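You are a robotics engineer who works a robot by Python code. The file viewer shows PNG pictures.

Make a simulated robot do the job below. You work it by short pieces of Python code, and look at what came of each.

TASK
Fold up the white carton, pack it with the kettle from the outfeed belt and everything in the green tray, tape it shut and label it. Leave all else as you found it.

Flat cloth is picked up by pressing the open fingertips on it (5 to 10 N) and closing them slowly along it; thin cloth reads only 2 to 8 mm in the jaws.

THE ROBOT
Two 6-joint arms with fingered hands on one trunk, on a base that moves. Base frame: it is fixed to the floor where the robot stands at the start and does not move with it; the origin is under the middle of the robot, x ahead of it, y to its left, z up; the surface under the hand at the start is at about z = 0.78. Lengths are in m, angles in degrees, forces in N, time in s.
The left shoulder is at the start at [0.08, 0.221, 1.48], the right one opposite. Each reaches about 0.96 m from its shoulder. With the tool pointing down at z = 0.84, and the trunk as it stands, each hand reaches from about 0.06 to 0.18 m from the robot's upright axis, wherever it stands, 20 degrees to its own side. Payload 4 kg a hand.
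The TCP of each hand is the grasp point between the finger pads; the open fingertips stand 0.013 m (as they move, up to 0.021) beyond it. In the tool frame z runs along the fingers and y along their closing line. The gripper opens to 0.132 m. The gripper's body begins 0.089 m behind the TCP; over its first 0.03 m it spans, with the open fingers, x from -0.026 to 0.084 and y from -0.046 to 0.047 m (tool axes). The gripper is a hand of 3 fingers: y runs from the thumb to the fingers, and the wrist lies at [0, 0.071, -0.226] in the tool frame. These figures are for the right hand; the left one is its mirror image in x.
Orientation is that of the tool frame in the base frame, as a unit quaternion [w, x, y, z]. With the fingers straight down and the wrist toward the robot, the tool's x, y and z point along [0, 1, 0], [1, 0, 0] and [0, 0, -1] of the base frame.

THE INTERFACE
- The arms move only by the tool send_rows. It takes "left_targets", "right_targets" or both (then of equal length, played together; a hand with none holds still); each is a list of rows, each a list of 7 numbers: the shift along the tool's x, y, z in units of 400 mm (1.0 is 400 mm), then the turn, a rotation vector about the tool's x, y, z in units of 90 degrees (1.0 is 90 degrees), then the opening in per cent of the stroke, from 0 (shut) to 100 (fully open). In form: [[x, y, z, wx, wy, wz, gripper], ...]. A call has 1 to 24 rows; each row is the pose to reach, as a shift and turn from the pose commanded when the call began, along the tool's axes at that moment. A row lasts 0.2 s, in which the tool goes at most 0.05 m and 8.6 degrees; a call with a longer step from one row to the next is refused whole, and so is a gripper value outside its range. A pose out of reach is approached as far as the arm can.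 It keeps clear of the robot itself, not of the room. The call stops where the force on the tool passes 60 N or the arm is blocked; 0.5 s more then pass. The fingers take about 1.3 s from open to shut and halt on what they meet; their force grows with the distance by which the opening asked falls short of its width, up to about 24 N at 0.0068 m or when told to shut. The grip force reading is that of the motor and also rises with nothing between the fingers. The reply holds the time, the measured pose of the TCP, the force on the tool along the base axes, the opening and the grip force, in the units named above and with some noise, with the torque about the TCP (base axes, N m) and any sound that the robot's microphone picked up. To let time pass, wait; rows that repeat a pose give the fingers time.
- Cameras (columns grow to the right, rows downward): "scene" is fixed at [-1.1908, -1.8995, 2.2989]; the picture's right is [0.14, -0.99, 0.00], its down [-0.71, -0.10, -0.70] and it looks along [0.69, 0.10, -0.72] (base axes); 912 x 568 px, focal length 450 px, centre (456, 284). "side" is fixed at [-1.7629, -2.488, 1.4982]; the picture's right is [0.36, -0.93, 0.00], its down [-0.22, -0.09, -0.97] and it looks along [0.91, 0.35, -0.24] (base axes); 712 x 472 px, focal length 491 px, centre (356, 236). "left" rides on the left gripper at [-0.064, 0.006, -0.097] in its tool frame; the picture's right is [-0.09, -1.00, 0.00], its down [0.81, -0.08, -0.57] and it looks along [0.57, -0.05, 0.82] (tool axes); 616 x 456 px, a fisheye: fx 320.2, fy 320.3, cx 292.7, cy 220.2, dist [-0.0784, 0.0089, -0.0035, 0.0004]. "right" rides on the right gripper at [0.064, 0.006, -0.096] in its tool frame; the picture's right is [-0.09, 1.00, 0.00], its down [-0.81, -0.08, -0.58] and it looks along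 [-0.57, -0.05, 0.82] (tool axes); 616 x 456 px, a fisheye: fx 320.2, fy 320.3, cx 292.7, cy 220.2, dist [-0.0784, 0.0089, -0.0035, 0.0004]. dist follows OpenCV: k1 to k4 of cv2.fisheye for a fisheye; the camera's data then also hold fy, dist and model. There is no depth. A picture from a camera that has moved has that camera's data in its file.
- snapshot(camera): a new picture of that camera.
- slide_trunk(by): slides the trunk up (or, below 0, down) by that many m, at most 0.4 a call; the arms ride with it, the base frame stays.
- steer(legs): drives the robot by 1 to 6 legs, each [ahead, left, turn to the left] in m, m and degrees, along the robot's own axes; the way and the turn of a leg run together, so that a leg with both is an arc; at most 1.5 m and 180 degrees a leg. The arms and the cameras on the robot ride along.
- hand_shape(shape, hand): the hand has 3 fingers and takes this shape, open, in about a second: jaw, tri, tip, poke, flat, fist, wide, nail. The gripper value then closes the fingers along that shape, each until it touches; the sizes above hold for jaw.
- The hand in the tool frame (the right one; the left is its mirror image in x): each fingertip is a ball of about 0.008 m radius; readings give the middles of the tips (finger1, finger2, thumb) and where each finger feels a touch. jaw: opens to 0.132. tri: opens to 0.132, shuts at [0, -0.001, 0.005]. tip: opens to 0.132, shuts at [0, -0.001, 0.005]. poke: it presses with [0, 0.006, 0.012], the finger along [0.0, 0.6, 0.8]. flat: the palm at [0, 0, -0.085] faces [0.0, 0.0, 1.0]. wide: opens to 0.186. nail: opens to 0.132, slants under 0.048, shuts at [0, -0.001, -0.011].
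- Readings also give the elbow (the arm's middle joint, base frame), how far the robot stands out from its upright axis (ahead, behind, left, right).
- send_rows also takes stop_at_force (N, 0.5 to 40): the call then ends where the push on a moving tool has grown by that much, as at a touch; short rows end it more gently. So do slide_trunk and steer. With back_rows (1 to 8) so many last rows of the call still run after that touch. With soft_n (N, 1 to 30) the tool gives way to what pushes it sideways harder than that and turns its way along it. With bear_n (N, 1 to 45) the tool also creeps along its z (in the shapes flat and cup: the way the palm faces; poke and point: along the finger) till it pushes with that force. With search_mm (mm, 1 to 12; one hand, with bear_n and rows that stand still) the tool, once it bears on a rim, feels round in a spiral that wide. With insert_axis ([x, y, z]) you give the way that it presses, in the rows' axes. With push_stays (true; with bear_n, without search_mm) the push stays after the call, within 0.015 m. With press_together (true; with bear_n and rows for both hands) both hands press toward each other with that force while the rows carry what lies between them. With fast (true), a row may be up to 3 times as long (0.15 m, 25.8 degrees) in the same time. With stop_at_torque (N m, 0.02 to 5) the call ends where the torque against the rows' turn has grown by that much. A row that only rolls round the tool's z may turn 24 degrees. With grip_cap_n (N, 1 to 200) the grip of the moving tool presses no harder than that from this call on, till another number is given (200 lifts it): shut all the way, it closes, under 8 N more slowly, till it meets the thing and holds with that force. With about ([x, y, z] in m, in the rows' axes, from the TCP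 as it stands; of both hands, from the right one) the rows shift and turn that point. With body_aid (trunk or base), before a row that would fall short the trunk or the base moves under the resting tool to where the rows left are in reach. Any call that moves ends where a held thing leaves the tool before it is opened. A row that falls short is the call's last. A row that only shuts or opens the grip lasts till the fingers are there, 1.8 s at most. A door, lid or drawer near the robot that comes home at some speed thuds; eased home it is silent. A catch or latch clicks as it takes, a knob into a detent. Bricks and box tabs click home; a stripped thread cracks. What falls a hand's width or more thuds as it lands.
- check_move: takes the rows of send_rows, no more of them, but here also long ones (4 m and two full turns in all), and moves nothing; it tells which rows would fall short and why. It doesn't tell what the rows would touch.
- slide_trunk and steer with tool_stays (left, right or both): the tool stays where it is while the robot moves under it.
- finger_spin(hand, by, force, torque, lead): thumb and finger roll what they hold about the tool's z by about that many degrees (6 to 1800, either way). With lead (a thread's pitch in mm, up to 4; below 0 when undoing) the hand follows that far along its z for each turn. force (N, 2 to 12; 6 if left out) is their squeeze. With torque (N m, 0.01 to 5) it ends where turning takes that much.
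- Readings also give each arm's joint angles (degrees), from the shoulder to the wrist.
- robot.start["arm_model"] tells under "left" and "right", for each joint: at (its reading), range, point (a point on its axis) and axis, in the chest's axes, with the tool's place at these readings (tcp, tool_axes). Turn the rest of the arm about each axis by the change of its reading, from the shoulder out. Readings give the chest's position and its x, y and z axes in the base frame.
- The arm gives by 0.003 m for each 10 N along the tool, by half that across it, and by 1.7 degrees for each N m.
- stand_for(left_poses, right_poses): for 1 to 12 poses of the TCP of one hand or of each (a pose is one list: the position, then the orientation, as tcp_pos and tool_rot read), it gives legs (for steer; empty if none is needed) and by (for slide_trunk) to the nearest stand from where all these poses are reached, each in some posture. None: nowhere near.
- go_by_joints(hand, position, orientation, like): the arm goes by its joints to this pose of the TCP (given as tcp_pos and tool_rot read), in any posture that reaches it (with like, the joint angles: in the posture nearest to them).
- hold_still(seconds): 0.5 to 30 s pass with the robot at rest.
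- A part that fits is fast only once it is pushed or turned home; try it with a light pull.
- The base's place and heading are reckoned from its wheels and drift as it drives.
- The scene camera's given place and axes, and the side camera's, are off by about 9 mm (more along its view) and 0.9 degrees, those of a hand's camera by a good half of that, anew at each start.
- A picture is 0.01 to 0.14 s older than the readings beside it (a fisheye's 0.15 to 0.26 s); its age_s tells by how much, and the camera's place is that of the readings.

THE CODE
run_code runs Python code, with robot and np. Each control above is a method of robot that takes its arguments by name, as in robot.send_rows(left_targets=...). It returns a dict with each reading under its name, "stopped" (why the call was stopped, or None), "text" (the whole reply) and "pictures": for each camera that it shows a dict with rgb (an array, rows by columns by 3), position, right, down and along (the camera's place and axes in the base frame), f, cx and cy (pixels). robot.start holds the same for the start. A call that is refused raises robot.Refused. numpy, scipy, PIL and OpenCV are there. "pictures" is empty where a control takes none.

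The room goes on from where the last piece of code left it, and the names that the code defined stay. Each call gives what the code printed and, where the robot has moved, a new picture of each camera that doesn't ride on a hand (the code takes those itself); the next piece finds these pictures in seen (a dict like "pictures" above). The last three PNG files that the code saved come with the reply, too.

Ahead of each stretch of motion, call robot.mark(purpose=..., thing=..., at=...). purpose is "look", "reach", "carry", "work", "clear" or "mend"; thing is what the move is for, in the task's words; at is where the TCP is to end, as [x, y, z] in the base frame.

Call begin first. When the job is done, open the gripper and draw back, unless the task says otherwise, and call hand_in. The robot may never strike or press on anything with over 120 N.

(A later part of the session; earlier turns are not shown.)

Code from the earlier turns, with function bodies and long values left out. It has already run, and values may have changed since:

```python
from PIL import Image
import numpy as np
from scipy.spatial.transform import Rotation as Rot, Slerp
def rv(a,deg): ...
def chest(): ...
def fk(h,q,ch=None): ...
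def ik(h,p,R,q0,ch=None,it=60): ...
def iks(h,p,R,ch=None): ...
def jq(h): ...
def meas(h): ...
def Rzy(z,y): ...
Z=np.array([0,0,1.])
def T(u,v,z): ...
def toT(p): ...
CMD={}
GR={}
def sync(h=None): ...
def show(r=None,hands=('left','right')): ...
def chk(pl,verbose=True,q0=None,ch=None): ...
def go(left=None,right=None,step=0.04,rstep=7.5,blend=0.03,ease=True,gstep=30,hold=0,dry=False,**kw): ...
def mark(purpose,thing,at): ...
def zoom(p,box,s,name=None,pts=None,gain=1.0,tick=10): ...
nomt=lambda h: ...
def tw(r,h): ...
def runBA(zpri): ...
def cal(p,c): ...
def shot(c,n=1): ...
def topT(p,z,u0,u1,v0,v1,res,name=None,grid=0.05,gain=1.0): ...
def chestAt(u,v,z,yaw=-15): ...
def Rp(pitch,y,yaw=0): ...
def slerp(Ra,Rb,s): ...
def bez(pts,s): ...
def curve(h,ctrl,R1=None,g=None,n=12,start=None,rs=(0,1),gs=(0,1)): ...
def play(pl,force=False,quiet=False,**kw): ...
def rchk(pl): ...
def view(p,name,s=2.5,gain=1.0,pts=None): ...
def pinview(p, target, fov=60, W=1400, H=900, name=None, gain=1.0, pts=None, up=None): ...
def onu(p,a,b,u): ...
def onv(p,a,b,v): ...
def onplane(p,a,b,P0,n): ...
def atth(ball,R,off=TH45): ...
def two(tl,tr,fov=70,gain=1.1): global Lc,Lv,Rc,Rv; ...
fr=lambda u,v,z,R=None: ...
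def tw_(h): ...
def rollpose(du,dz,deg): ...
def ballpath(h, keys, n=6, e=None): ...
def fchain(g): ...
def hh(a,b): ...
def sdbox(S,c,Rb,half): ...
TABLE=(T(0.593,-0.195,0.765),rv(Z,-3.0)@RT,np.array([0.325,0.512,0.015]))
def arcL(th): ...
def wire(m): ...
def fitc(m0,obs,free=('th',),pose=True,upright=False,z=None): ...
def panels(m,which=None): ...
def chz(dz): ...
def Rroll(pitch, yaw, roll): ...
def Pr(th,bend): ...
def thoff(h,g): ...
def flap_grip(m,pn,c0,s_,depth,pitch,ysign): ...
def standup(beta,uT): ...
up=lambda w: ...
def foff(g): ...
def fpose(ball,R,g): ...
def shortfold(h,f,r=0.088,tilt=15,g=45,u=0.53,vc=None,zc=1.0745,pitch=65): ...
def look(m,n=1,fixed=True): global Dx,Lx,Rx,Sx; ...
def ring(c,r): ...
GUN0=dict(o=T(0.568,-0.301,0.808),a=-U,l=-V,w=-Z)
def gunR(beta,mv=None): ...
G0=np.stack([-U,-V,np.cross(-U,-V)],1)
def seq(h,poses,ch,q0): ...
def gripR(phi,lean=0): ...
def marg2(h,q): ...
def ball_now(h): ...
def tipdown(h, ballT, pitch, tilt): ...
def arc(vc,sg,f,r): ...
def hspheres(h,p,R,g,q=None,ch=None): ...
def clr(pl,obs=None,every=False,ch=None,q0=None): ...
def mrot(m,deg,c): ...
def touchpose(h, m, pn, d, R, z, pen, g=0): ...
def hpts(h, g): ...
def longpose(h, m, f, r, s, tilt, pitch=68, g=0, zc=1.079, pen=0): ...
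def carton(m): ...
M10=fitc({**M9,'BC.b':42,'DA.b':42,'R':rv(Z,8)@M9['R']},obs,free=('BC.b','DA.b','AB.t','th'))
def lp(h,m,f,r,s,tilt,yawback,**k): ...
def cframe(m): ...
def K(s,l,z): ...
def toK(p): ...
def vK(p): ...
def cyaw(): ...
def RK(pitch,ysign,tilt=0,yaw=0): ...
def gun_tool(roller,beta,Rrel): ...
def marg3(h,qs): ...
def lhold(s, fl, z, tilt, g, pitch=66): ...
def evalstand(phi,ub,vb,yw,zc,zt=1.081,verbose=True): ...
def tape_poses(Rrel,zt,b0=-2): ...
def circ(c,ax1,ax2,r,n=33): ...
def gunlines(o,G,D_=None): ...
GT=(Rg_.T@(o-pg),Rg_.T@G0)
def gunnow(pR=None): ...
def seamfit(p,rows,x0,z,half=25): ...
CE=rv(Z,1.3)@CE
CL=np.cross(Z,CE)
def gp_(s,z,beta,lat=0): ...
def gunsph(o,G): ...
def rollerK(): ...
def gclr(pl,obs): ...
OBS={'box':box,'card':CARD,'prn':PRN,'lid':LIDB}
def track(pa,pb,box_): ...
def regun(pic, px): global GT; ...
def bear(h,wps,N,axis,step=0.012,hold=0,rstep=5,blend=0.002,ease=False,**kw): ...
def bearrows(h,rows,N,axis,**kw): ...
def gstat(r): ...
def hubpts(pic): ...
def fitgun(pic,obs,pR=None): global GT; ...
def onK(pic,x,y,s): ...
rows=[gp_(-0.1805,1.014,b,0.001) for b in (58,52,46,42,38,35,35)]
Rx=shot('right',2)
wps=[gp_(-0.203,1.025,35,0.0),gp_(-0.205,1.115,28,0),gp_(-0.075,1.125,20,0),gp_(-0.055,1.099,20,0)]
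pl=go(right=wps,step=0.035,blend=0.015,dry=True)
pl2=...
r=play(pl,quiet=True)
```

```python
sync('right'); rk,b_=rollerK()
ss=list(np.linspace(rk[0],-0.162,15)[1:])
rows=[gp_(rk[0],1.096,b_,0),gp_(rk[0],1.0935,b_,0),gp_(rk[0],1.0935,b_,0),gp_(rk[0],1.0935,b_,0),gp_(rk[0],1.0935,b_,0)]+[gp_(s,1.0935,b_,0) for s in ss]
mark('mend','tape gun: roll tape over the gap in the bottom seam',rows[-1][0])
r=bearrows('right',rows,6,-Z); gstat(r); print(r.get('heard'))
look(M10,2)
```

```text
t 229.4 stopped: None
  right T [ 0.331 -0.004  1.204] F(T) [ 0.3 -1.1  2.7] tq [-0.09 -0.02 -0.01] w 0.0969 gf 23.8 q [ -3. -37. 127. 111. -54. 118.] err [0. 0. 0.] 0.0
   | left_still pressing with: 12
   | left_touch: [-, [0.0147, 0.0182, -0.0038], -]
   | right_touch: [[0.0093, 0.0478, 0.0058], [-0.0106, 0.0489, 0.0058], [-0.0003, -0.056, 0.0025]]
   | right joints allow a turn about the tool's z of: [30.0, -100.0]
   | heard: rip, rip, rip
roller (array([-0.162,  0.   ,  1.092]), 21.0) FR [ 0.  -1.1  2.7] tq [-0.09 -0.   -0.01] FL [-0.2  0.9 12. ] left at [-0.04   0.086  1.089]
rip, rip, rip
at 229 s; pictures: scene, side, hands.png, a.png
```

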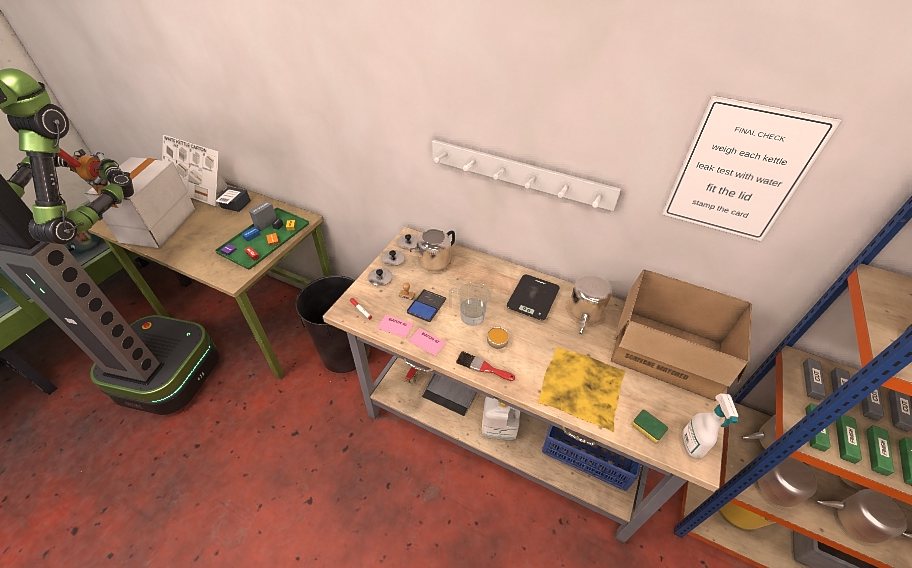

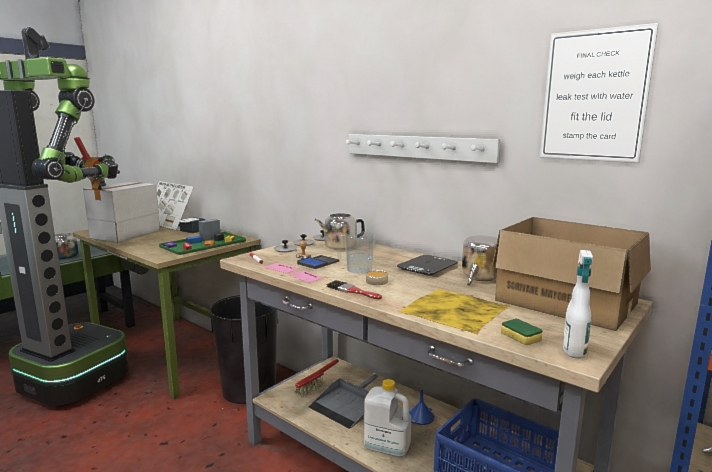

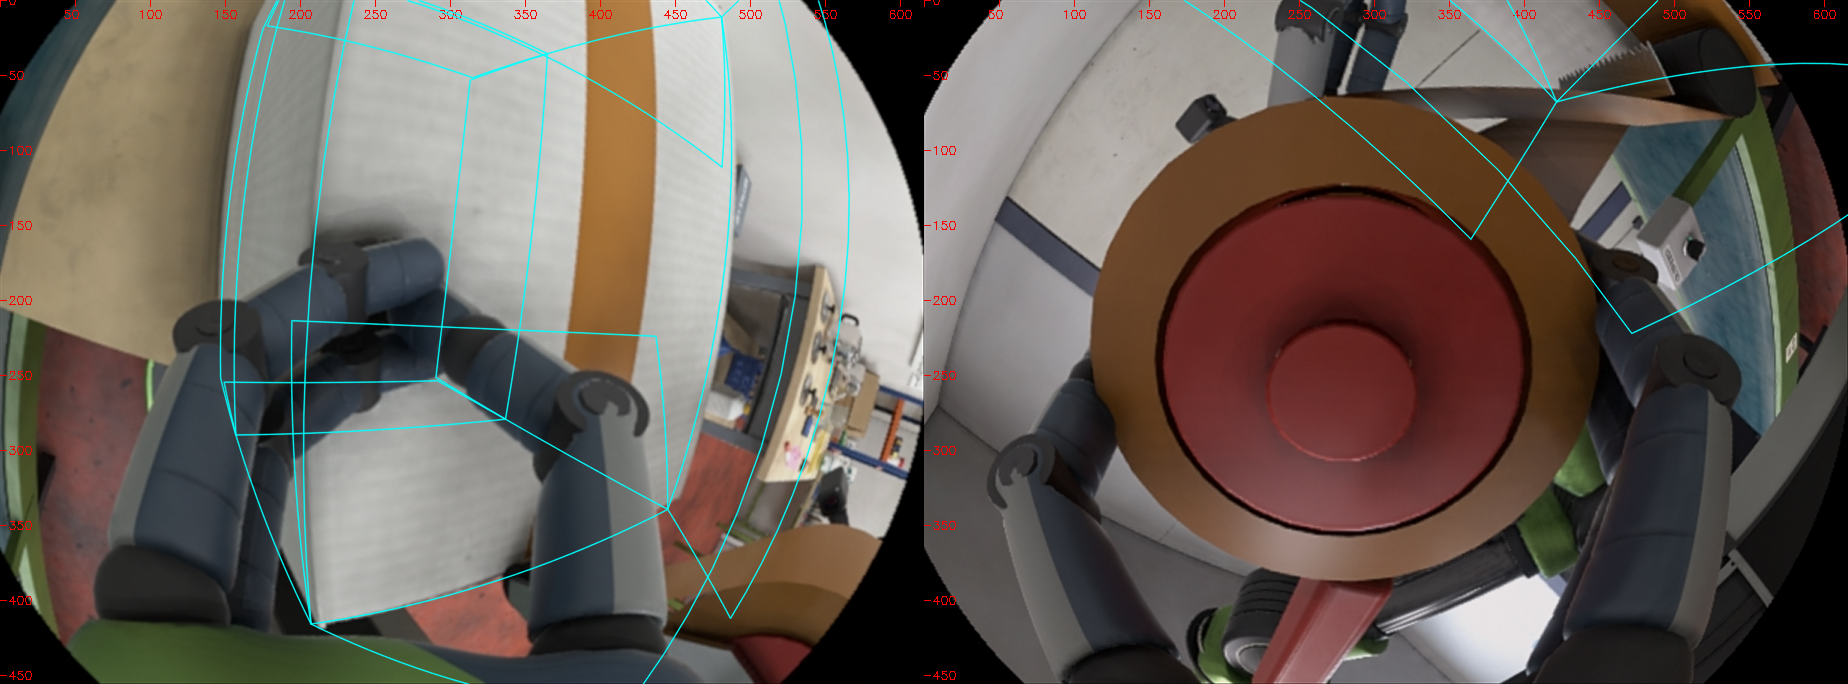

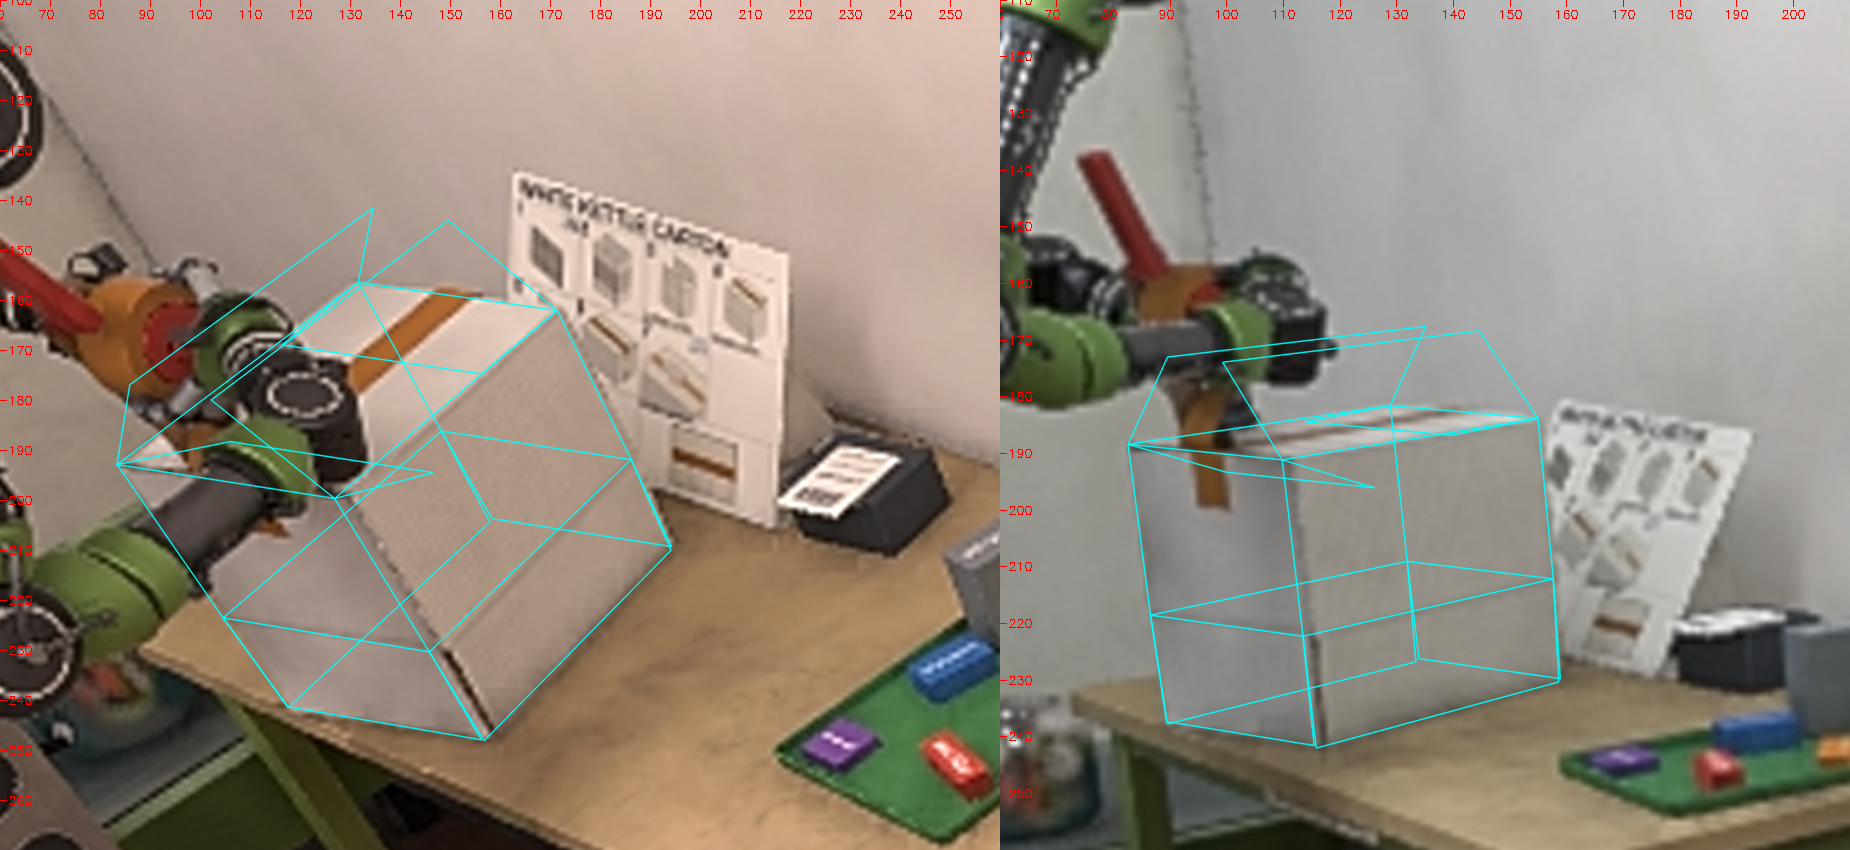

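```python
Rx=shot('right',3)
Image.fromarray(zoom(Rx,(380,0,616,130),7,tick=10)).save('b.png')
```

```text
at 229 s; pictures: b.png
```

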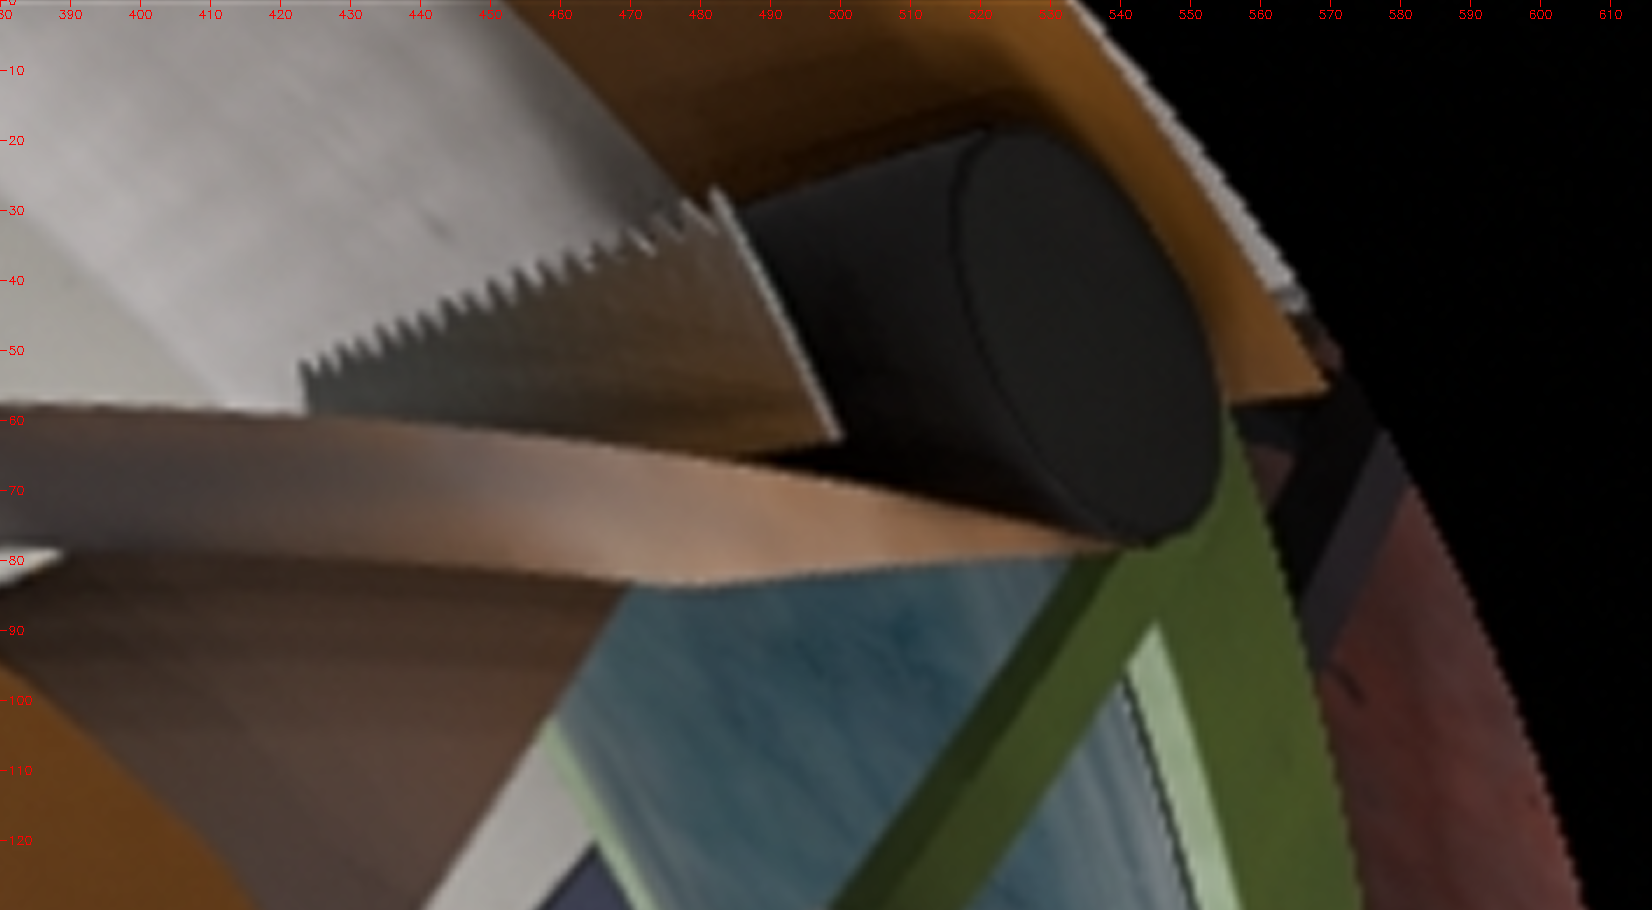

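```python
fitgun(Rx,dict(rol=(535.5,48),tip=(482,26.5),base=(500,62.5),tip2=(423,52)))
sync('right'); rk,b_=rollerK(); print(rk,b_)
zt_=rk[2]-0.0115
rows=[gp_(-0.167,zt_+0.0105,b_,0)]+[gp_(-0.167-0.0115*np.sin(t),zt_+0.0105*np.cos(t),b_,0) for t in np.radians([30,60,90])]+[gp_(-0.1795,z,b_,0) for z in (zt_-0.006,zt_-0.012,zt_-0.017,zt_-0.021,zt_-0.021)]
mark('mend','tape gun: cut the tape at the near edge',rows[-1][0])
r=play({'right':rows},quiet=True,stop_at_force=9); show(r,('right',)); gstat(r); print(r.get('heard'))
Rx=shot('right',2)
Image.fromarray(zoom(Rx,(380,0,616,130),7,tick=10)).save('b.png')
```

```text
gun in tool [-4.3 -4.8 -3.9] vs nominal [-3.3 -0.6  3.9] rms 0.24
[-0.159  0.002  1.093] 21.7
t 231.8 stopped: None
  right T [ 0.31  -0.011  1.171] F(T) [-3.2  0.1 -1.8] tq [-0.07  0.28  0.05] w 0.0975 gf 23.8 q [ -2. -40. 123. 114. -57. 111.] err [-2.  -0.7 -0.7] 0.8
   | left_still pressing with: 12
   | left_touch: [-, [0.0147, 0.0184, -0.0039], -]
   | right_touch: [[0.0102, 0.049, 0.0056], [-0.0107, 0.0503, 0.0061], [0.0004, -0.0553, 0.0032]]
   | right joints allow a turn about the tool's z of: [40.0, -90.0]
   | heard: snap
roller (array([-0.183,  0.   ,  1.06 ]), 21.1) FR [-3.1  0.8 -1.8] tq [0.   0.29 0.05] FL [ 1.6  0.7 11.5] left at [-0.04   0.086  1.089]
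snap
at 232 s; pictures: scene, side, b.png
```

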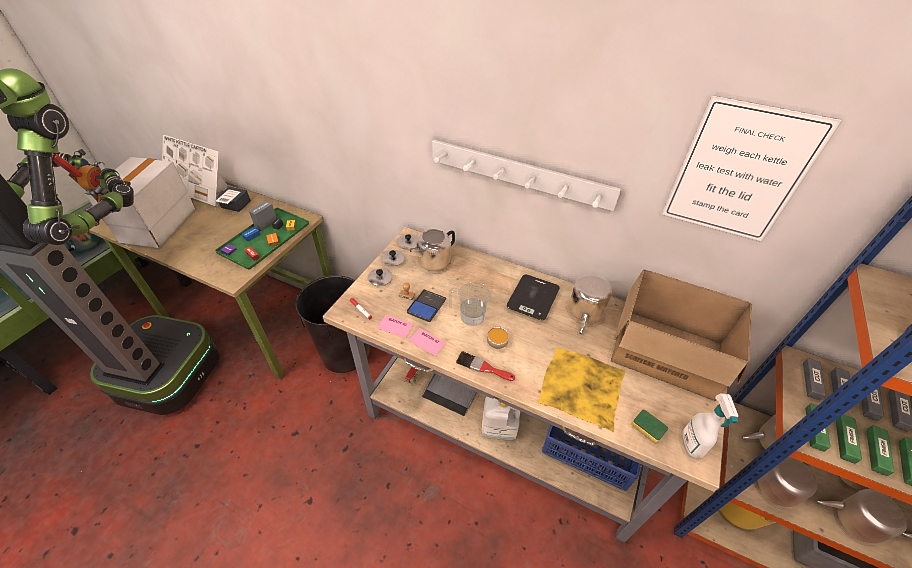

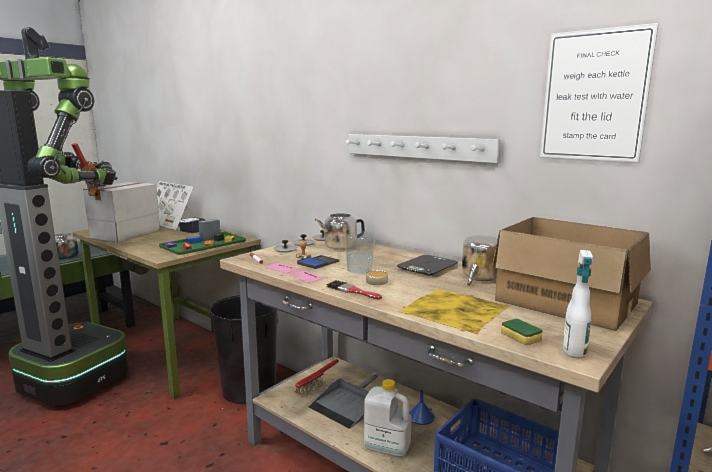

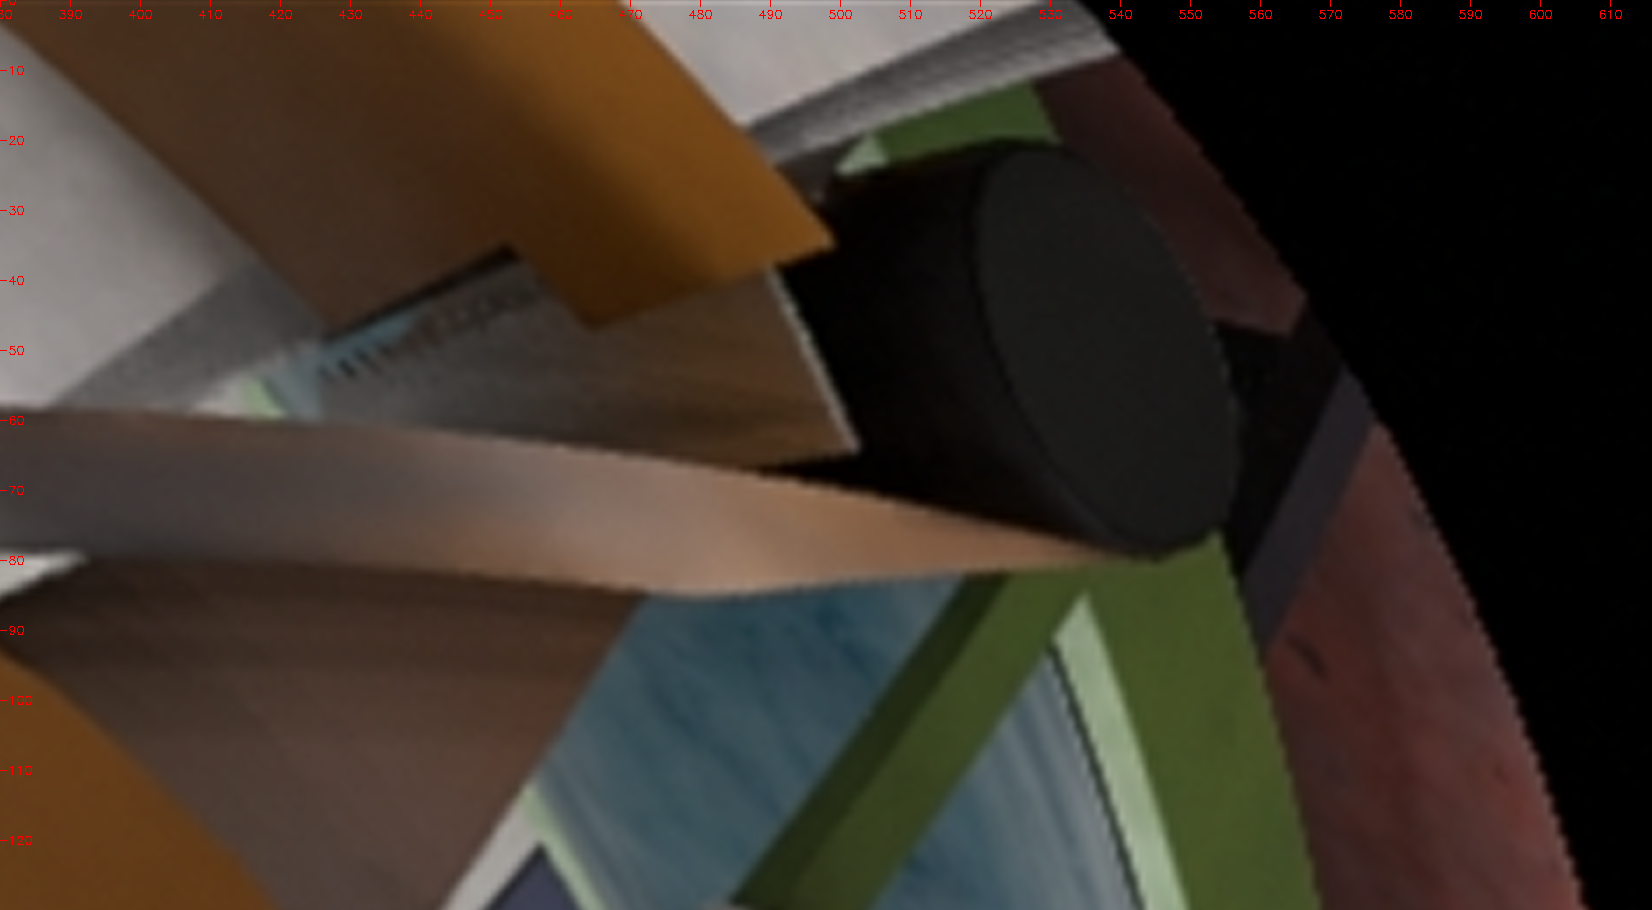

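```python
ch0=chest(); print(toK(ch0[0]), cyaw())
W2=0.1165
def fliphands(c,Rc,phi0,hp,gap=0.0,g=55,sp=0.0):
    # c: centre of the closed bottom face; Rc columns: e (along), l (left), m (toward the mouth)
    e,l,m=Rc.T; out={}
    y=m*np.cos(np.radians(phi0))-e*np.sin(np.radians(phi0))
    for h,sg in (('left',1),('right',-1)):
        out[h]=(c+e*sp+m*hp+l*sg*(W2+0.013+gap),Rzy(-sg*l,y),g)
    return out
def flippath(hp,ds=0.0,n=24,dl=0.0,dyaw=0.0,clear=0.015):
    out=[]
    for i,a in enumerate(np.linspace(0,180,n+1)):
        f=i/n; Y=rv(Z,dyaw*f); Rr=Y@rv(CL,a); e,l,m=Rr@CE,Rr@CL,Rr@(-Z)
        low=min((e*s_+m*(t-hp))[2] for s_ in (-0.167,0.167) for t in (0,0.3005))
        out.append([K(ds*f,dl*f,0),np.stack([e,l,m],1),0.78-low+clear,a])
    zs=np.array([o[2] for o in out]); 
    # upper envelope, smooth
    env=np.array([max(zs[max(0,i-1):i+2]) for i in range(len(zs))]); k=int(zs.argmax()); 
    for i in range(len(env)-2,k,-1): env[i]=max(env[i],env[i+1])
    env[0]=zs[0]; env[-1]=zs[-1]
    return [(o[0]+Z*z-o[1][:,2]*hp,o[1]) for o,z in zip(out,env)]
fp=flippath(0.085)
print([ (np.round(toK(c+Rc[:,2]*0.085),3)[2]) for c,Rc in fp]); print(vK(fp[12][1][:,2]))
import time; t0=time.time()
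res=[]
for back in (0,0.08,0.16):
  for dz in (0,-0.1,-0.2,-0.3):
    ch=(ch0[0]-CE*back+Z*dz,ch0[1])
    for phi0 in (0,15,30,45,60):
        P=[fliphands(c,Rc,phi0,0.085) for c,Rc in fp[::2]]; ok=[]
        for h in ('left','right'):
            best=None
            for s_ in iks(h,*P[0][h][:2],ch):
                q0=s_[0] if isinstance(s_,tuple) else s_
                e,m_,qs=seq(h,[x[h][:2] for x in P],ch,q0)
                if e<0.002:
                    mm=marg3(h,qs).min()
                    if best is None or mm>best[0]: best=(round(mm),np.round(qs[0]),np.round(qs[-1]))
            ok.append(best)
        if all(ok): res.append((min(ok[0][0],ok[1][0]),back,dz,phi0,ok))
res.sort(key=lambda x:-x[0])
for x in res[:14]: print(x)
print(time.time()-t0)
```

```text
[-0.449  0.012  1.569] 13.560158154927661
[np.float64(1.01), np.float64(1.046), np.float64(1.058), np.float64(1.065), np.float64(1.068), np.float64(1.068), np.float64(1.068), np.float64(1.065), np.float64(1.059), np.float64(1.047), np.float64(1.032), np.float64(1.012), np.float64(0.989), np.float64(0.982), np.float64(0.982), np.float64(0.982), np.float64(0.982), np.float64(0.982), np.float64(0.979), np.float64(0.973), np.float64(0.964), np.float64(0.952), np.float64(0.937), np.float64(0.92), np.float64(0.88)]
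[-1.  0.  0.]
(10, 0.16, -0.3, 0, [(10, array([ 17.,  25.,  70., -49.,  97., -77.]), array([  17.,   25.,   72., -130.,  105.,   87.])), (11, array([ 11.,  30.,  62., -49., 100., -79.]), array([  11.,   30.,   64., -130.,  104.,   84.]))])
(8, 0, -0.1, 30, [(8, array([ 25.,  -0.,  71., -57.,  99., -69.]), array([  21.,   12.,   54., -139.,  106.,   83.])), (8, array([ 19.,   5.,  66., -58., 100., -70.]), array([  16.,   18.,   45., -140.,  104.,   81.]))])
(8, 0.08, -0.2, 15, [(8, array([ 20.,  10.,  75., -52.,  96., -72.]), array([  19.,   16.,   68., -133.,  107.,   87.])), (9, array([ 14.,  15.,  68., -52.,  98., -72.]), array([  13.,   21.,   60., -134.,  106.,   84.]))])
(7, 0, -0.2, 0, [(8, array([ 23.,   1.,  86., -49., 107., -80.]), array([  23.,    0.,   88., -132.,  104.,   76.])), (7, array([ 17.,   5.,  81., -49., 108., -80.]), array([  17.,    5.,   83., -132.,  104.,   75.]))])
(7, 0.08, -0.2, 0, [(9, array([ 19.,  13.,  70., -50., 106., -84.]), array([  19.,   13.,   73., -132.,  100.,   76.])), (7, array([ 14.,  18.,  63., -51., 108., -85.]), array([  14.,   18.,   66., -132.,   99.,   74.]))])
(5, 0, -0.1, 15, [(6, array([ 24.,   3.,  66., -55., 109., -82.]), array([  22.,    9.,   60., -137.,   99.,   74.])), (5, array([ 18.,   8.,  60., -56., 110., -83.]), array([  16.,   14.,   53., -138.,   98.,   72.]))])
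(5, 0.08, -0.3, 0, [(5, array([ 19.,  12.,  89., -48.,  95., -71.]), array([  19.,   12.,   90., -128.,  110.,   90.])), (5, array([ 14.,  17.,  83., -48.,  97., -72.]), array([  14.,   17.,   84., -129.,  110.,   88.]))])
(3, 0, -0.2, 15, [(3, array([ 24.,  -2.,  89., -52.,  98., -67.]), array([  22.,    3.,   85., -133.,  112.,   87.])), (3, array([ 18.,   2.,  85., -52.,  99., -67.]), array([  16.,    8.,   79., -134.,  112.,   86.]))])
(2, 0.16, -0.3, 15, [(2, array([ 17.,  22.,  75., -52.,  87., -64.]), array([  16.,   28.,   66., -130.,  113.,   97.])), (4, array([ 12.,  27.,  68., -52.,  89., -65.]), array([  11.,   34.,   57., -131.,  111.,   93.]))])
(0, 0, -0.3, 0, [(0, array([ 23.,   0., 103., -47.,  95., -67.]), array([  23.,    1.,  105., -127.,  115.,   90.])), (0, array([ 17.,   5.,  98., -46.,  97., -67.]), array([  17.,    5.,  100., -128.,  115.,   89.]))])
(0, 0.08, -0.2, 30, [(0, array([ 21.,   7.,  80., -56.,  87., -58.]), array([  18.,   19.,   62., -134.,  115.,   97.])), (1, array([ 15.,  12.,  74., -56.,  89., -59.]), array([  13.,   25.,   53., -135.,  113.,   94.]))])
(-1, 0, -0.1, 45, [(0, array([ 25.,  -3.,  76., -62.,  90., -56.]), array([  20.,   17.,   45., -140.,  112.,   92.])), (-1, array([ 20.,   2.,  71., -62.,  91., -56.]), array([  15.,   24.,   33., -142.,  109.,   89.]))])
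(-2, 0.16, -0.2, 0, [(6, array([ 17.,  29.,  47., -52., 109., -92.]), array([  17.,   28.,   50., -132.,   93.,   72.])), (-2, array([ 11.,  37.,  32., -54., 114., -97.]), array([  11.,   35.,   37., -132.,   90.,   68.]))])
(-14, 0.16, -0.2, 15, [(8, array([ 17.,  24.,  54., -52.,  98., -78.]), array([  16.,   33.,   42., -134.,   99.,   81.])), (-14, array([ 12.,  31.,  43., -53., 102., -81.]), array([  11.,   44.,   20., -135.,   93.,   74.]))])
82.26891303062439
at 232 s; pictures: none, as the robot has not moved
```

```python
def homepose(dz=0.0):
    R=G0@GT[1].T; return (GUN0['o']+Z*dz-R@GT[0],R,0)
sync('right'); sync('left')
print('left cmd vs meas',toK(CMD['left'][0]),toK(meas('left')[0]),GR)
ph=homepose(0.03); print(toT(ph[0]))
for s_ in iks('right',*ph[:2]): print(s_)
Rm=gripR(-90,26)
w1=gp_(-0.205,1.075,21,-0.01)
def gunway(mid):
    wR=[w1]+mid+[homepose(0.075),homepose(0.02)]
    return wR
mid=[(T(0.33,-0.17,1.17),slerp(w1[1],Rm,0.35),0),(T(0.46,-0.29,1.05),slerp(w1[1],Rm,0.85),0),(T(0.54,-0.305,0.96),slerp(Rm,ph[1],0.3),0)]
wR=gunway(mid)
pL,RL_=CMD['left']
wL=[(pL+Z*0.03+CL*0.01,RL_,0),(K(-0.07,0.20,1.17),RL_,55)]
pl=go(right=wR,left=wL,step=0.04,blend=0.03,dry=True); print(len(pl['right']))
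clr(pl,OBS); gclr(pl,dict(OBS,table=TABLE))
print([np.round(q) for q in chk.qs['right']][::2]); print(np.round(chk.qs['left'][-1]))
```

```text
left cmd vs meas [-0.04   0.086  1.089] [-0.04   0.086  1.089] {'left': 0.0, 'right': 0}
[ 0.573 -0.303  0.837]
[  27.168    9.026   60.953 -142.474   87.512 -148.016]
[ 27.15    9.012  60.98   37.523 -87.505  31.999]
Traceback (most recent call last):
  File "code134", line 16, in <module>
    pl=go(right=wR,left=wL,step=0.04,blend=0.03,dry=True); print(len(pl['right']))
ValueError: Expected number of rotations to be equal to number of timestamps given, got 7 rotations and 3 timestamps.
at 232 s; pictures: none, as the robot has not moved
```

```python
def merge(**pls):
    n=max(len(v) for v in pls.values()); return {h:list(v)+[v[-1]]*(n-len(v)) for h,v in pls.items()}
plR=go(right=wR,step=0.04,blend=0.03,dry=True)['right']
plL=go(left=wL,step=0.02,blend=0.02,dry=True)['left']
pl=merge(left=plL,right=plR); print(len(plL),len(plR))
clr(pl,OBS); gclr(pl,dict(OBS,table=TABLE))
print([np.round(q) for q in chk.qs['right']]); print(np.round(chk.qs['left'][-1]))
```

```text
chk right 20 rows err 0.0002  margin 4 jump 14 end [ 27.  10.  58.  38. -86.  31.]
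 chk left 10 rows err 0.0001  margin 5 jump 4 end [  37.  -19.  135.   79. -110.   90.]
10 20
 clear: {'l-box': (-0.007, 'row', 0, 'sph', 13), 'r-box': (0.057, 'row', 0, 'sph', 42), 'r-table': (0.031, 'row', 19, 'sph', 26)}
 gun clear: {'box': (0.012, 'row', 3, 16), 'card': (0.166, 'row', 19, 13), 'prn': (0.047, 'row', 19, 16), 'lid': (0.069, 'row', 15, 16), 'table': (0.021, 'row', 19, 16), 'left': (0.082, 'row', 0, 13)}
[array([ -0., -41., 124., 113., -59., 113.]), array([ 13., -42., 128., 106., -71., 118.]), array([ 26., -40., 130.,  99., -85., 121.]), array([ 35., -37., 132.,  95., -96., 122.]), array([  42.,  -33.,  134.,   92., -104.,  121.]), array([  45.,  -30.,  134.,   89., -110.,  118.]), array([  45.,  -27.,  133.,   85., -111.,  113.]), array([  43.,  -24.,  131.,   80., -111.,  107.]), array([  42.,  -22.,  129.,   74., -111.,  100.]), array([  41.,  -20.,  126.,   69., -110.,   92.]), array([  40.,  -18.,  124.,   63., -108.,   85.]), array([  39.,  -17.,  121.,   58., -105.,   77.]), array([  36.,  -15.,  116.,   53., -102.,   70.]), array([ 33., -12., 109.,  49., -98.,  64.]), array([ 31.,  -8., 102.,  46., -94.,  57.]), array([ 29.,  -4.,  93.,  43., -94.,  51.]), array([ 28.,   1.,  83.,  40., -95.,  44.]), array([ 27.,   6.,  72.,  38., -93.,  37.]), array([ 27.,   9.,  62.,  38., -88.,  32.]), array([ 27.,  10.,  58.,  38., -86.,  31.])]
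[  37.  -19.  135.   79. -110.   90.]
at 232 s; pictures: none, as the robot has not moved
```

```python
qa,_=ik('right',*w1[:2],jq('right')); hv=homepose(0.085); qb,_=ik('right',*hv[:2],np.array([27,4,76,39,-94,40.]))
qm=np.array([36,-24,126,72,-96,96.])
ts=np.arange(1,17)/16
qs_=[(1-t)**2*qa+2*t*(1-t)*(2*qm-(qa+qb)/2)+t**2*qb for t in ts]
mid=[(*fk('right',q),0) for q in qs_]
print([toT(m[0]).round(3) for m in mid][::2])
plR=[gp_(-0.192,1.066,21,0),w1]+mid[:-1]+[hv,homepose(0.055),homepose(0.03),homepose(0.016)]
pl=merge(left=plL,right=plR)
print(rchk(pl) if False else '')
st=[(np.linalg.norm(b[0]-a[0]),np.degrees(Rot.from_matrix(a[1].T@b[1]).magnitude())) for a,b in zip([CMD['right']]+plR[:-1],plR)]
print(np.round(st,3).T)
clr(pl,OBS); gclr(pl,dict(OBS,table=TABLE)); print(marg3('right',chk.qs['right']))
```

```text
[array([ 0.309, -0.038,  1.193]), array([ 0.344, -0.074,  1.182]), array([ 0.378, -0.123,  1.151]), array([ 0.41 , -0.18 ,  1.112]), array([ 0.441, -0.235,  1.068]), array([ 0.474, -0.283,  1.022]), array([ 0.513, -0.312,  0.972]), array([ 0.554, -0.315,  0.919])]

[[ 0.011  0.019  0.023  0.024  0.028  0.032  0.035  0.037  0.038  0.039  0.039  0.038  0.037  0.036  0.034  0.034  0.034  0.035  0.03   0.025  0.014]
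 [ 0.541  0.     8.241  8.038  7.838  7.592  7.286  6.934  6.567  6.236  6.     5.923  6.06   6.44   7.063  7.908  8.945 10.146  0.     0.     0.   ]]
Traceback (most recent call last):
  File "code136", line 12, in <module>
    clr(pl,OBS); gclr(pl,dict(OBS,table=TABLE)); print(marg3('right',chk.qs['right']))
    ~~~^^^^^^^^
  File "code81", line 19, in clr
    chk(pl,False,q0,ch); n=len(next(iter(pl.values()))); best={}
    ~~~^^^^^^^^^^^^^^^^
ValueError: too many values to unpack (expected 3)
at 232 s; pictures: none, as the robot has not moved
```

```python
def resamp(poses,step=0.04,rstep=7.8,n=None):
    # poses: dense list incl. start; returns rows evenly spaced in the max-norm of shift and turn
    d=[max(np.linalg.norm(b[0]-a[0])/step,np.degrees(Rot.from_matrix(a[1].T@b[1]).magnitude())/rstep,1e-6) for a,b in zip(poses[:-1],poses[1:])]
    c=np.r_[0,np.cumsum(d)]; n=n or int(np.ceil(c[-1])); out=[]
    for x in np.linspace(0,c[-1],n+1)[1:]:
        i=min(np.searchsorted(c,x,side='right')-1,len(d)-1); f=(x-c[i])/d[i]; a,b=poses[i],poses[i+1]
        out.append((a[0]+(b[0]-a[0])*f,slerp(a[1],b[1],f),a[2]+(b[2]-a[2])*f))
    return out
def jcurve(h,qa,qb,qm=None,g0=0,g1=None,goal=None,start=None,ch=None,N=60):
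    g1=g0 if g1 is None else g1; qm=(qa+qb)/2 if qm is None else np.array(qm,float); out=[]
    for t in np.linspace(0,1,N+1):
        q=(1-t)**2*qa+2*t*(1-t)*(2*qm-(qa+qb)/2)+t**2*qb; p,R=fk(h,q,ch)[:2]; out.append([p,R,g0+(g1-g0)*t])
    if start is not None or goal is not None:
        s=start or out[0]; e=goal or out[-1]
        dp0,dR0=s[0]-out[0][0],Rot.from_matrix(s[1]@out[0][1].T).as_rotvec(); dp1,dR1=e[0]-out[-1][0],Rot.from_matrix(e[1]@out[-1][1].T).as_rotvec()
        for o,t in zip(out,np.linspace(0,1,N+1)):
            o[0]=o[0]+dp0*(1-t)+dp1*t; o[1]=Rot.from_rotvec(dR0*(1-t)+dR1*t).as_matrix()@o[1]
    return [tuple(o) for o in out]
mid=resamp(jcurve('right',qa,qb,qm,0,goal=hv,start=w1))
plR=[gp_(-0.192,1.066,21,0),w1]+mid+[homepose(0.055),homepose(0.03),homepose(0.016)]
pl=merge(left=plL,right=plR); print(len(plR))
clr(pl,OBS); gclr(pl,dict(OBS,table=TABLE)); print(marg3('right',chk.qs['right']))
```

```text
21
 clear: {'l-box': (-0.007, 'row', 0, 'sph', 13), 'r-box': (0.047, 'row', 7, 'sph', 26), 'r-table': (0.027, 'row', 20, 'sph', 26)}
 gun clear: {'box': (-0.021, 'row', 4, 16), 'card': (0.165, 'row', 20, 13), 'prn': (0.047, 'row', 20, 16), 'lid': (0.056, 'row', 15, 16), 'table': (0.017, 'row', 20, 16), 'left': (0.078, 'row', 0, 13)}
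[69.295 22.662 14.465 50.426 14.801 57.604]
at 232 s; pictures: none, as the robot has not moved
```

```python
w1=gp_(-0.212,1.082,21,-0.015)
qa,_=ik('right',*w1[:2],jq('right'))
for qm in ([40,-28,129,76,-100,100],[42,-31,130,78,-101,102],[44,-30,128,78,-100,102]):
    mid=resamp(jcurve('right',qa,qb,qm,0,goal=hv,start=w1))
    plR=[gp_(-0.194,1.066,21,-0.002),w1]+mid+[homepose(0.055),homepose(0.03),homepose(0.016)]
    pl=merge(left=plL,right=plR); print(qm,len(plR))
    clr(pl,OBS); gclr({'right':plR[2:]},dict(OBS,table=TABLE)); print(marg3('right',chk.qs['right']))
```

```text
[40, -28, 129, 76, -100, 100] 21
 clear: {'l-box': (-0.007, 'row', 0, 'sph', 13), 'r-box': (0.053, 'row', 7, 'sph', 26), 'r-table': (0.027, 'row', 20, 'sph', 26)}
 gun clear: {'box': (-0.011, 'row', 2, 16), 'card': (0.165, 'row', 18, 13), 'prn': (0.047, 'row', 18, 16), 'lid': (0.062, 'row', 13, 17), 'table': (0.017, 'row', 18, 16), 'left': (0.112, 'row', 0, 13)}
[65.868 22.73  11.715 58.156 11.929 55.452]
[42, -31, 130, 78, -101, 102] 21
 clear: {'l-box': (-0.007, 'row', 0, 'sph', 13), 'r-box': (0.049, 'row', 7, 'sph', 26), 'r-table': (0.027, 'row', 20, 'sph', 26)}
 gun clear: {'box': (-0.007, 'row', 2, 16), 'card': (0.165, 'row', 18, 13), 'prn': (0.047, 'row', 18, 16), 'lid': (0.065, 'row', 13, 18), 'table': (0.017, 'row', 18, 16), 'left': (0.116, 'row', 0, 13)}
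[63.954 22.077 10.902 58.343 11.103 54.852]
[44, -30, 128, 78, -100, 102] 22
 clear: {'l-box': (-0.007, 'row', 0, 'sph', 13), 'r-box': (0.052, 'row', 7, 'sph', 26), 'r-table': (0.027, 'row', 21, 'sph', 26)}
 gun clear: {'box': (-0.012, 'row', 2, 16), 'card': (0.165, 'row', 19, 13), 'prn': (0.047, 'row', 19, 16), 'lid': (0.059, 'row', 14, 18), 'table': (0.017, 'row', 19, 16), 'left': (0.117, 'row', 0, 13)}
[62.09  22.353 12.389 58.234 11.925 54.861]
at 232 s; pictures: none, as the robot has not moved
```

```python
w1=gp_(-0.205,1.118,19,-0.02)
qa,_=ik('right',*w1[:2],jq('right')); print(qa.round())
for qm in ([40,-30,131,76,-101,102],):
    mid=resamp(jcurve('right',qa,qb,qm,0,goal=hv,start=w1))
    plR=[gp_(-0.195,1.066,21,-0.001),gp_(-0.204,1.09,20,-0.007),w1]+mid+[homepose(0.055),homepose(0.03),homepose(0.016)]
    pl=merge(left=plL,right=plR); print(qm,len(plR))
    clr(pl,OBS); gclr(pl,dict(OBS,table=TABLE)); print(marg3('right',chk.qs['right']))
    print([round(float(sdbox(gunsph(*gunnow(x[:2])),*OBS['box'])[0]),3) for x in plR[:14]])
```

```text
[  8. -44. 134. 106. -64. 126.]
[40, -30, 131, 76, -101, 102] 22
 clear: {'l-box': (-0.007, 'row', 0, 'sph', 13), 'r-box': (0.052, 'row', 8, 'sph', 26), 'r-table': (0.027, 'row', 21, 'sph', 26)}
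 gun clear: {'box': (0.007, 'row', 5, 16), 'card': (0.165, 'row', 21, 13), 'prn': (0.047, 'row', 21, 16), 'lid': (0.07, 'row', 16, 18), 'table': (0.017, 'row', 21, 16), 'left': (0.081, 'row', 0, 13)}
[66.054 22.381  7.693 50.436 10.912 45.771]
[0.016, 0.026, 0.041, 0.034, 0.023, 0.007, 0.015, 0.042, 0.043, 0.042, 0.049, 0.061, 0.071, 0.085]
at 232 s; pictures: none, as the robot has not moved
```

```python
mid2=[(p+Z*0.016*(np.sin(np.pi*(i+1)/7) if i<6 else 0),R,g) for i,(p,R,g) in enumerate(mid)]
plR=[gp_(-0.195,1.066,21,-0.001),gp_(-0.204,1.09,20,-0.007),w1]+mid2+[homepose(0.055),homepose(0.03),homepose(0.016)]
pl=merge(left=plL,right=plR)
gclr(pl,dict(OBS,table=TABLE)); print(marg3('right',chk.qs['right']))
mark('carry','tape gun back to its place on the table',homepose(0)[0])
r=play(pl,quiet=True); show(r); print(r.get('heard'))
o_,G=gunnow(); print(toT(o_),toT(GUN0['o']))
look(M10,2)
```

```text
gun clear: {'box': (0.016, 'row', 0, 16), 'card': (0.165, 'row', 21, 13), 'prn': (0.047, 'row', 21, 16), 'lid': (0.07, 'row', 16, 18), 'table': (0.017, 'row', 21, 16), 'left': (0.081, 'row', 0, 13)}
[66.054 22.381  5.174 50.436 10.912 45.678]
t 234.2 stopped: None
  left T [0.398 0.13  1.124] F(T) [ 0.1  0.4 -0.4] tq [ 0.01 -0.01  0.03] w 0.0156 gf 0.1 q [ 16. -23. 131.  70. -89.  87.] err [0. 0. 0.] 0.0
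  right T [ 0.304 -0.042  1.232] F(T) [-0.1  1.6 -4.2] tq [ 0.01 -0.04 -0.01] w 0.0977 gf 24.1 q [ 13. -43. 137. 103. -69. 125.] err [0. 0. 0.] 0.0
   | right_touch: [[0.0095, 0.049, 0.0067], [-0.0112, 0.0499, 0.0062], [0.0006, -0.055, 0.0021]]
   | right hand out of reach, approached as far as the arm can: row 4 (row 4: the arm would meet the robot's body; short by 0.006 m and 2.0 degrees)
   | left joints allow a turn about the tool's z of: [40.0, -70.0]
   | right joints allow a turn about the tool's z of: [40.0, 0.0]
t 234.2 stopped: None
  left T [0.398 0.13  1.124] F(T) [ 0.1  0.4 -0.4] tq [ 0.01 -0.01  0.03] w 0.0156 gf 0.1 q [ 16. -23. 131.  70. -89.  87.] err [0. 0. 0.] 0.0
  right T [ 0.304 -0.042  1.232] F(T) [-0.1  1.6 -4.2] tq [ 0.01 -0.04 -0.01] w 0.0977 gf 24.1 q [ 13. -43. 137. 103. -69. 125.] err [0. 0. 0.] 0.0
   | right_touch: [[0.0095, 0.049, 0.0067], [-0.0112, 0.0499, 0.0062], [0.0006, -0.055, 0.0021]]
   | right hand out of reach, approached as far as the arm can: row 4 (row 4: the arm would meet the robot's body; short by 0.006 m and 2.0 degrees)
   | left joints allow a turn about the tool's z of: [40.0, -70.0]
   | right joints allow a turn about the tool's z of: [40.0, 0.0]
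None
[ 0.304 -0.044  1.239] [ 0.567 -0.3    0.809]
at 234 s; pictures: scene, side, hands.png, a.png
```

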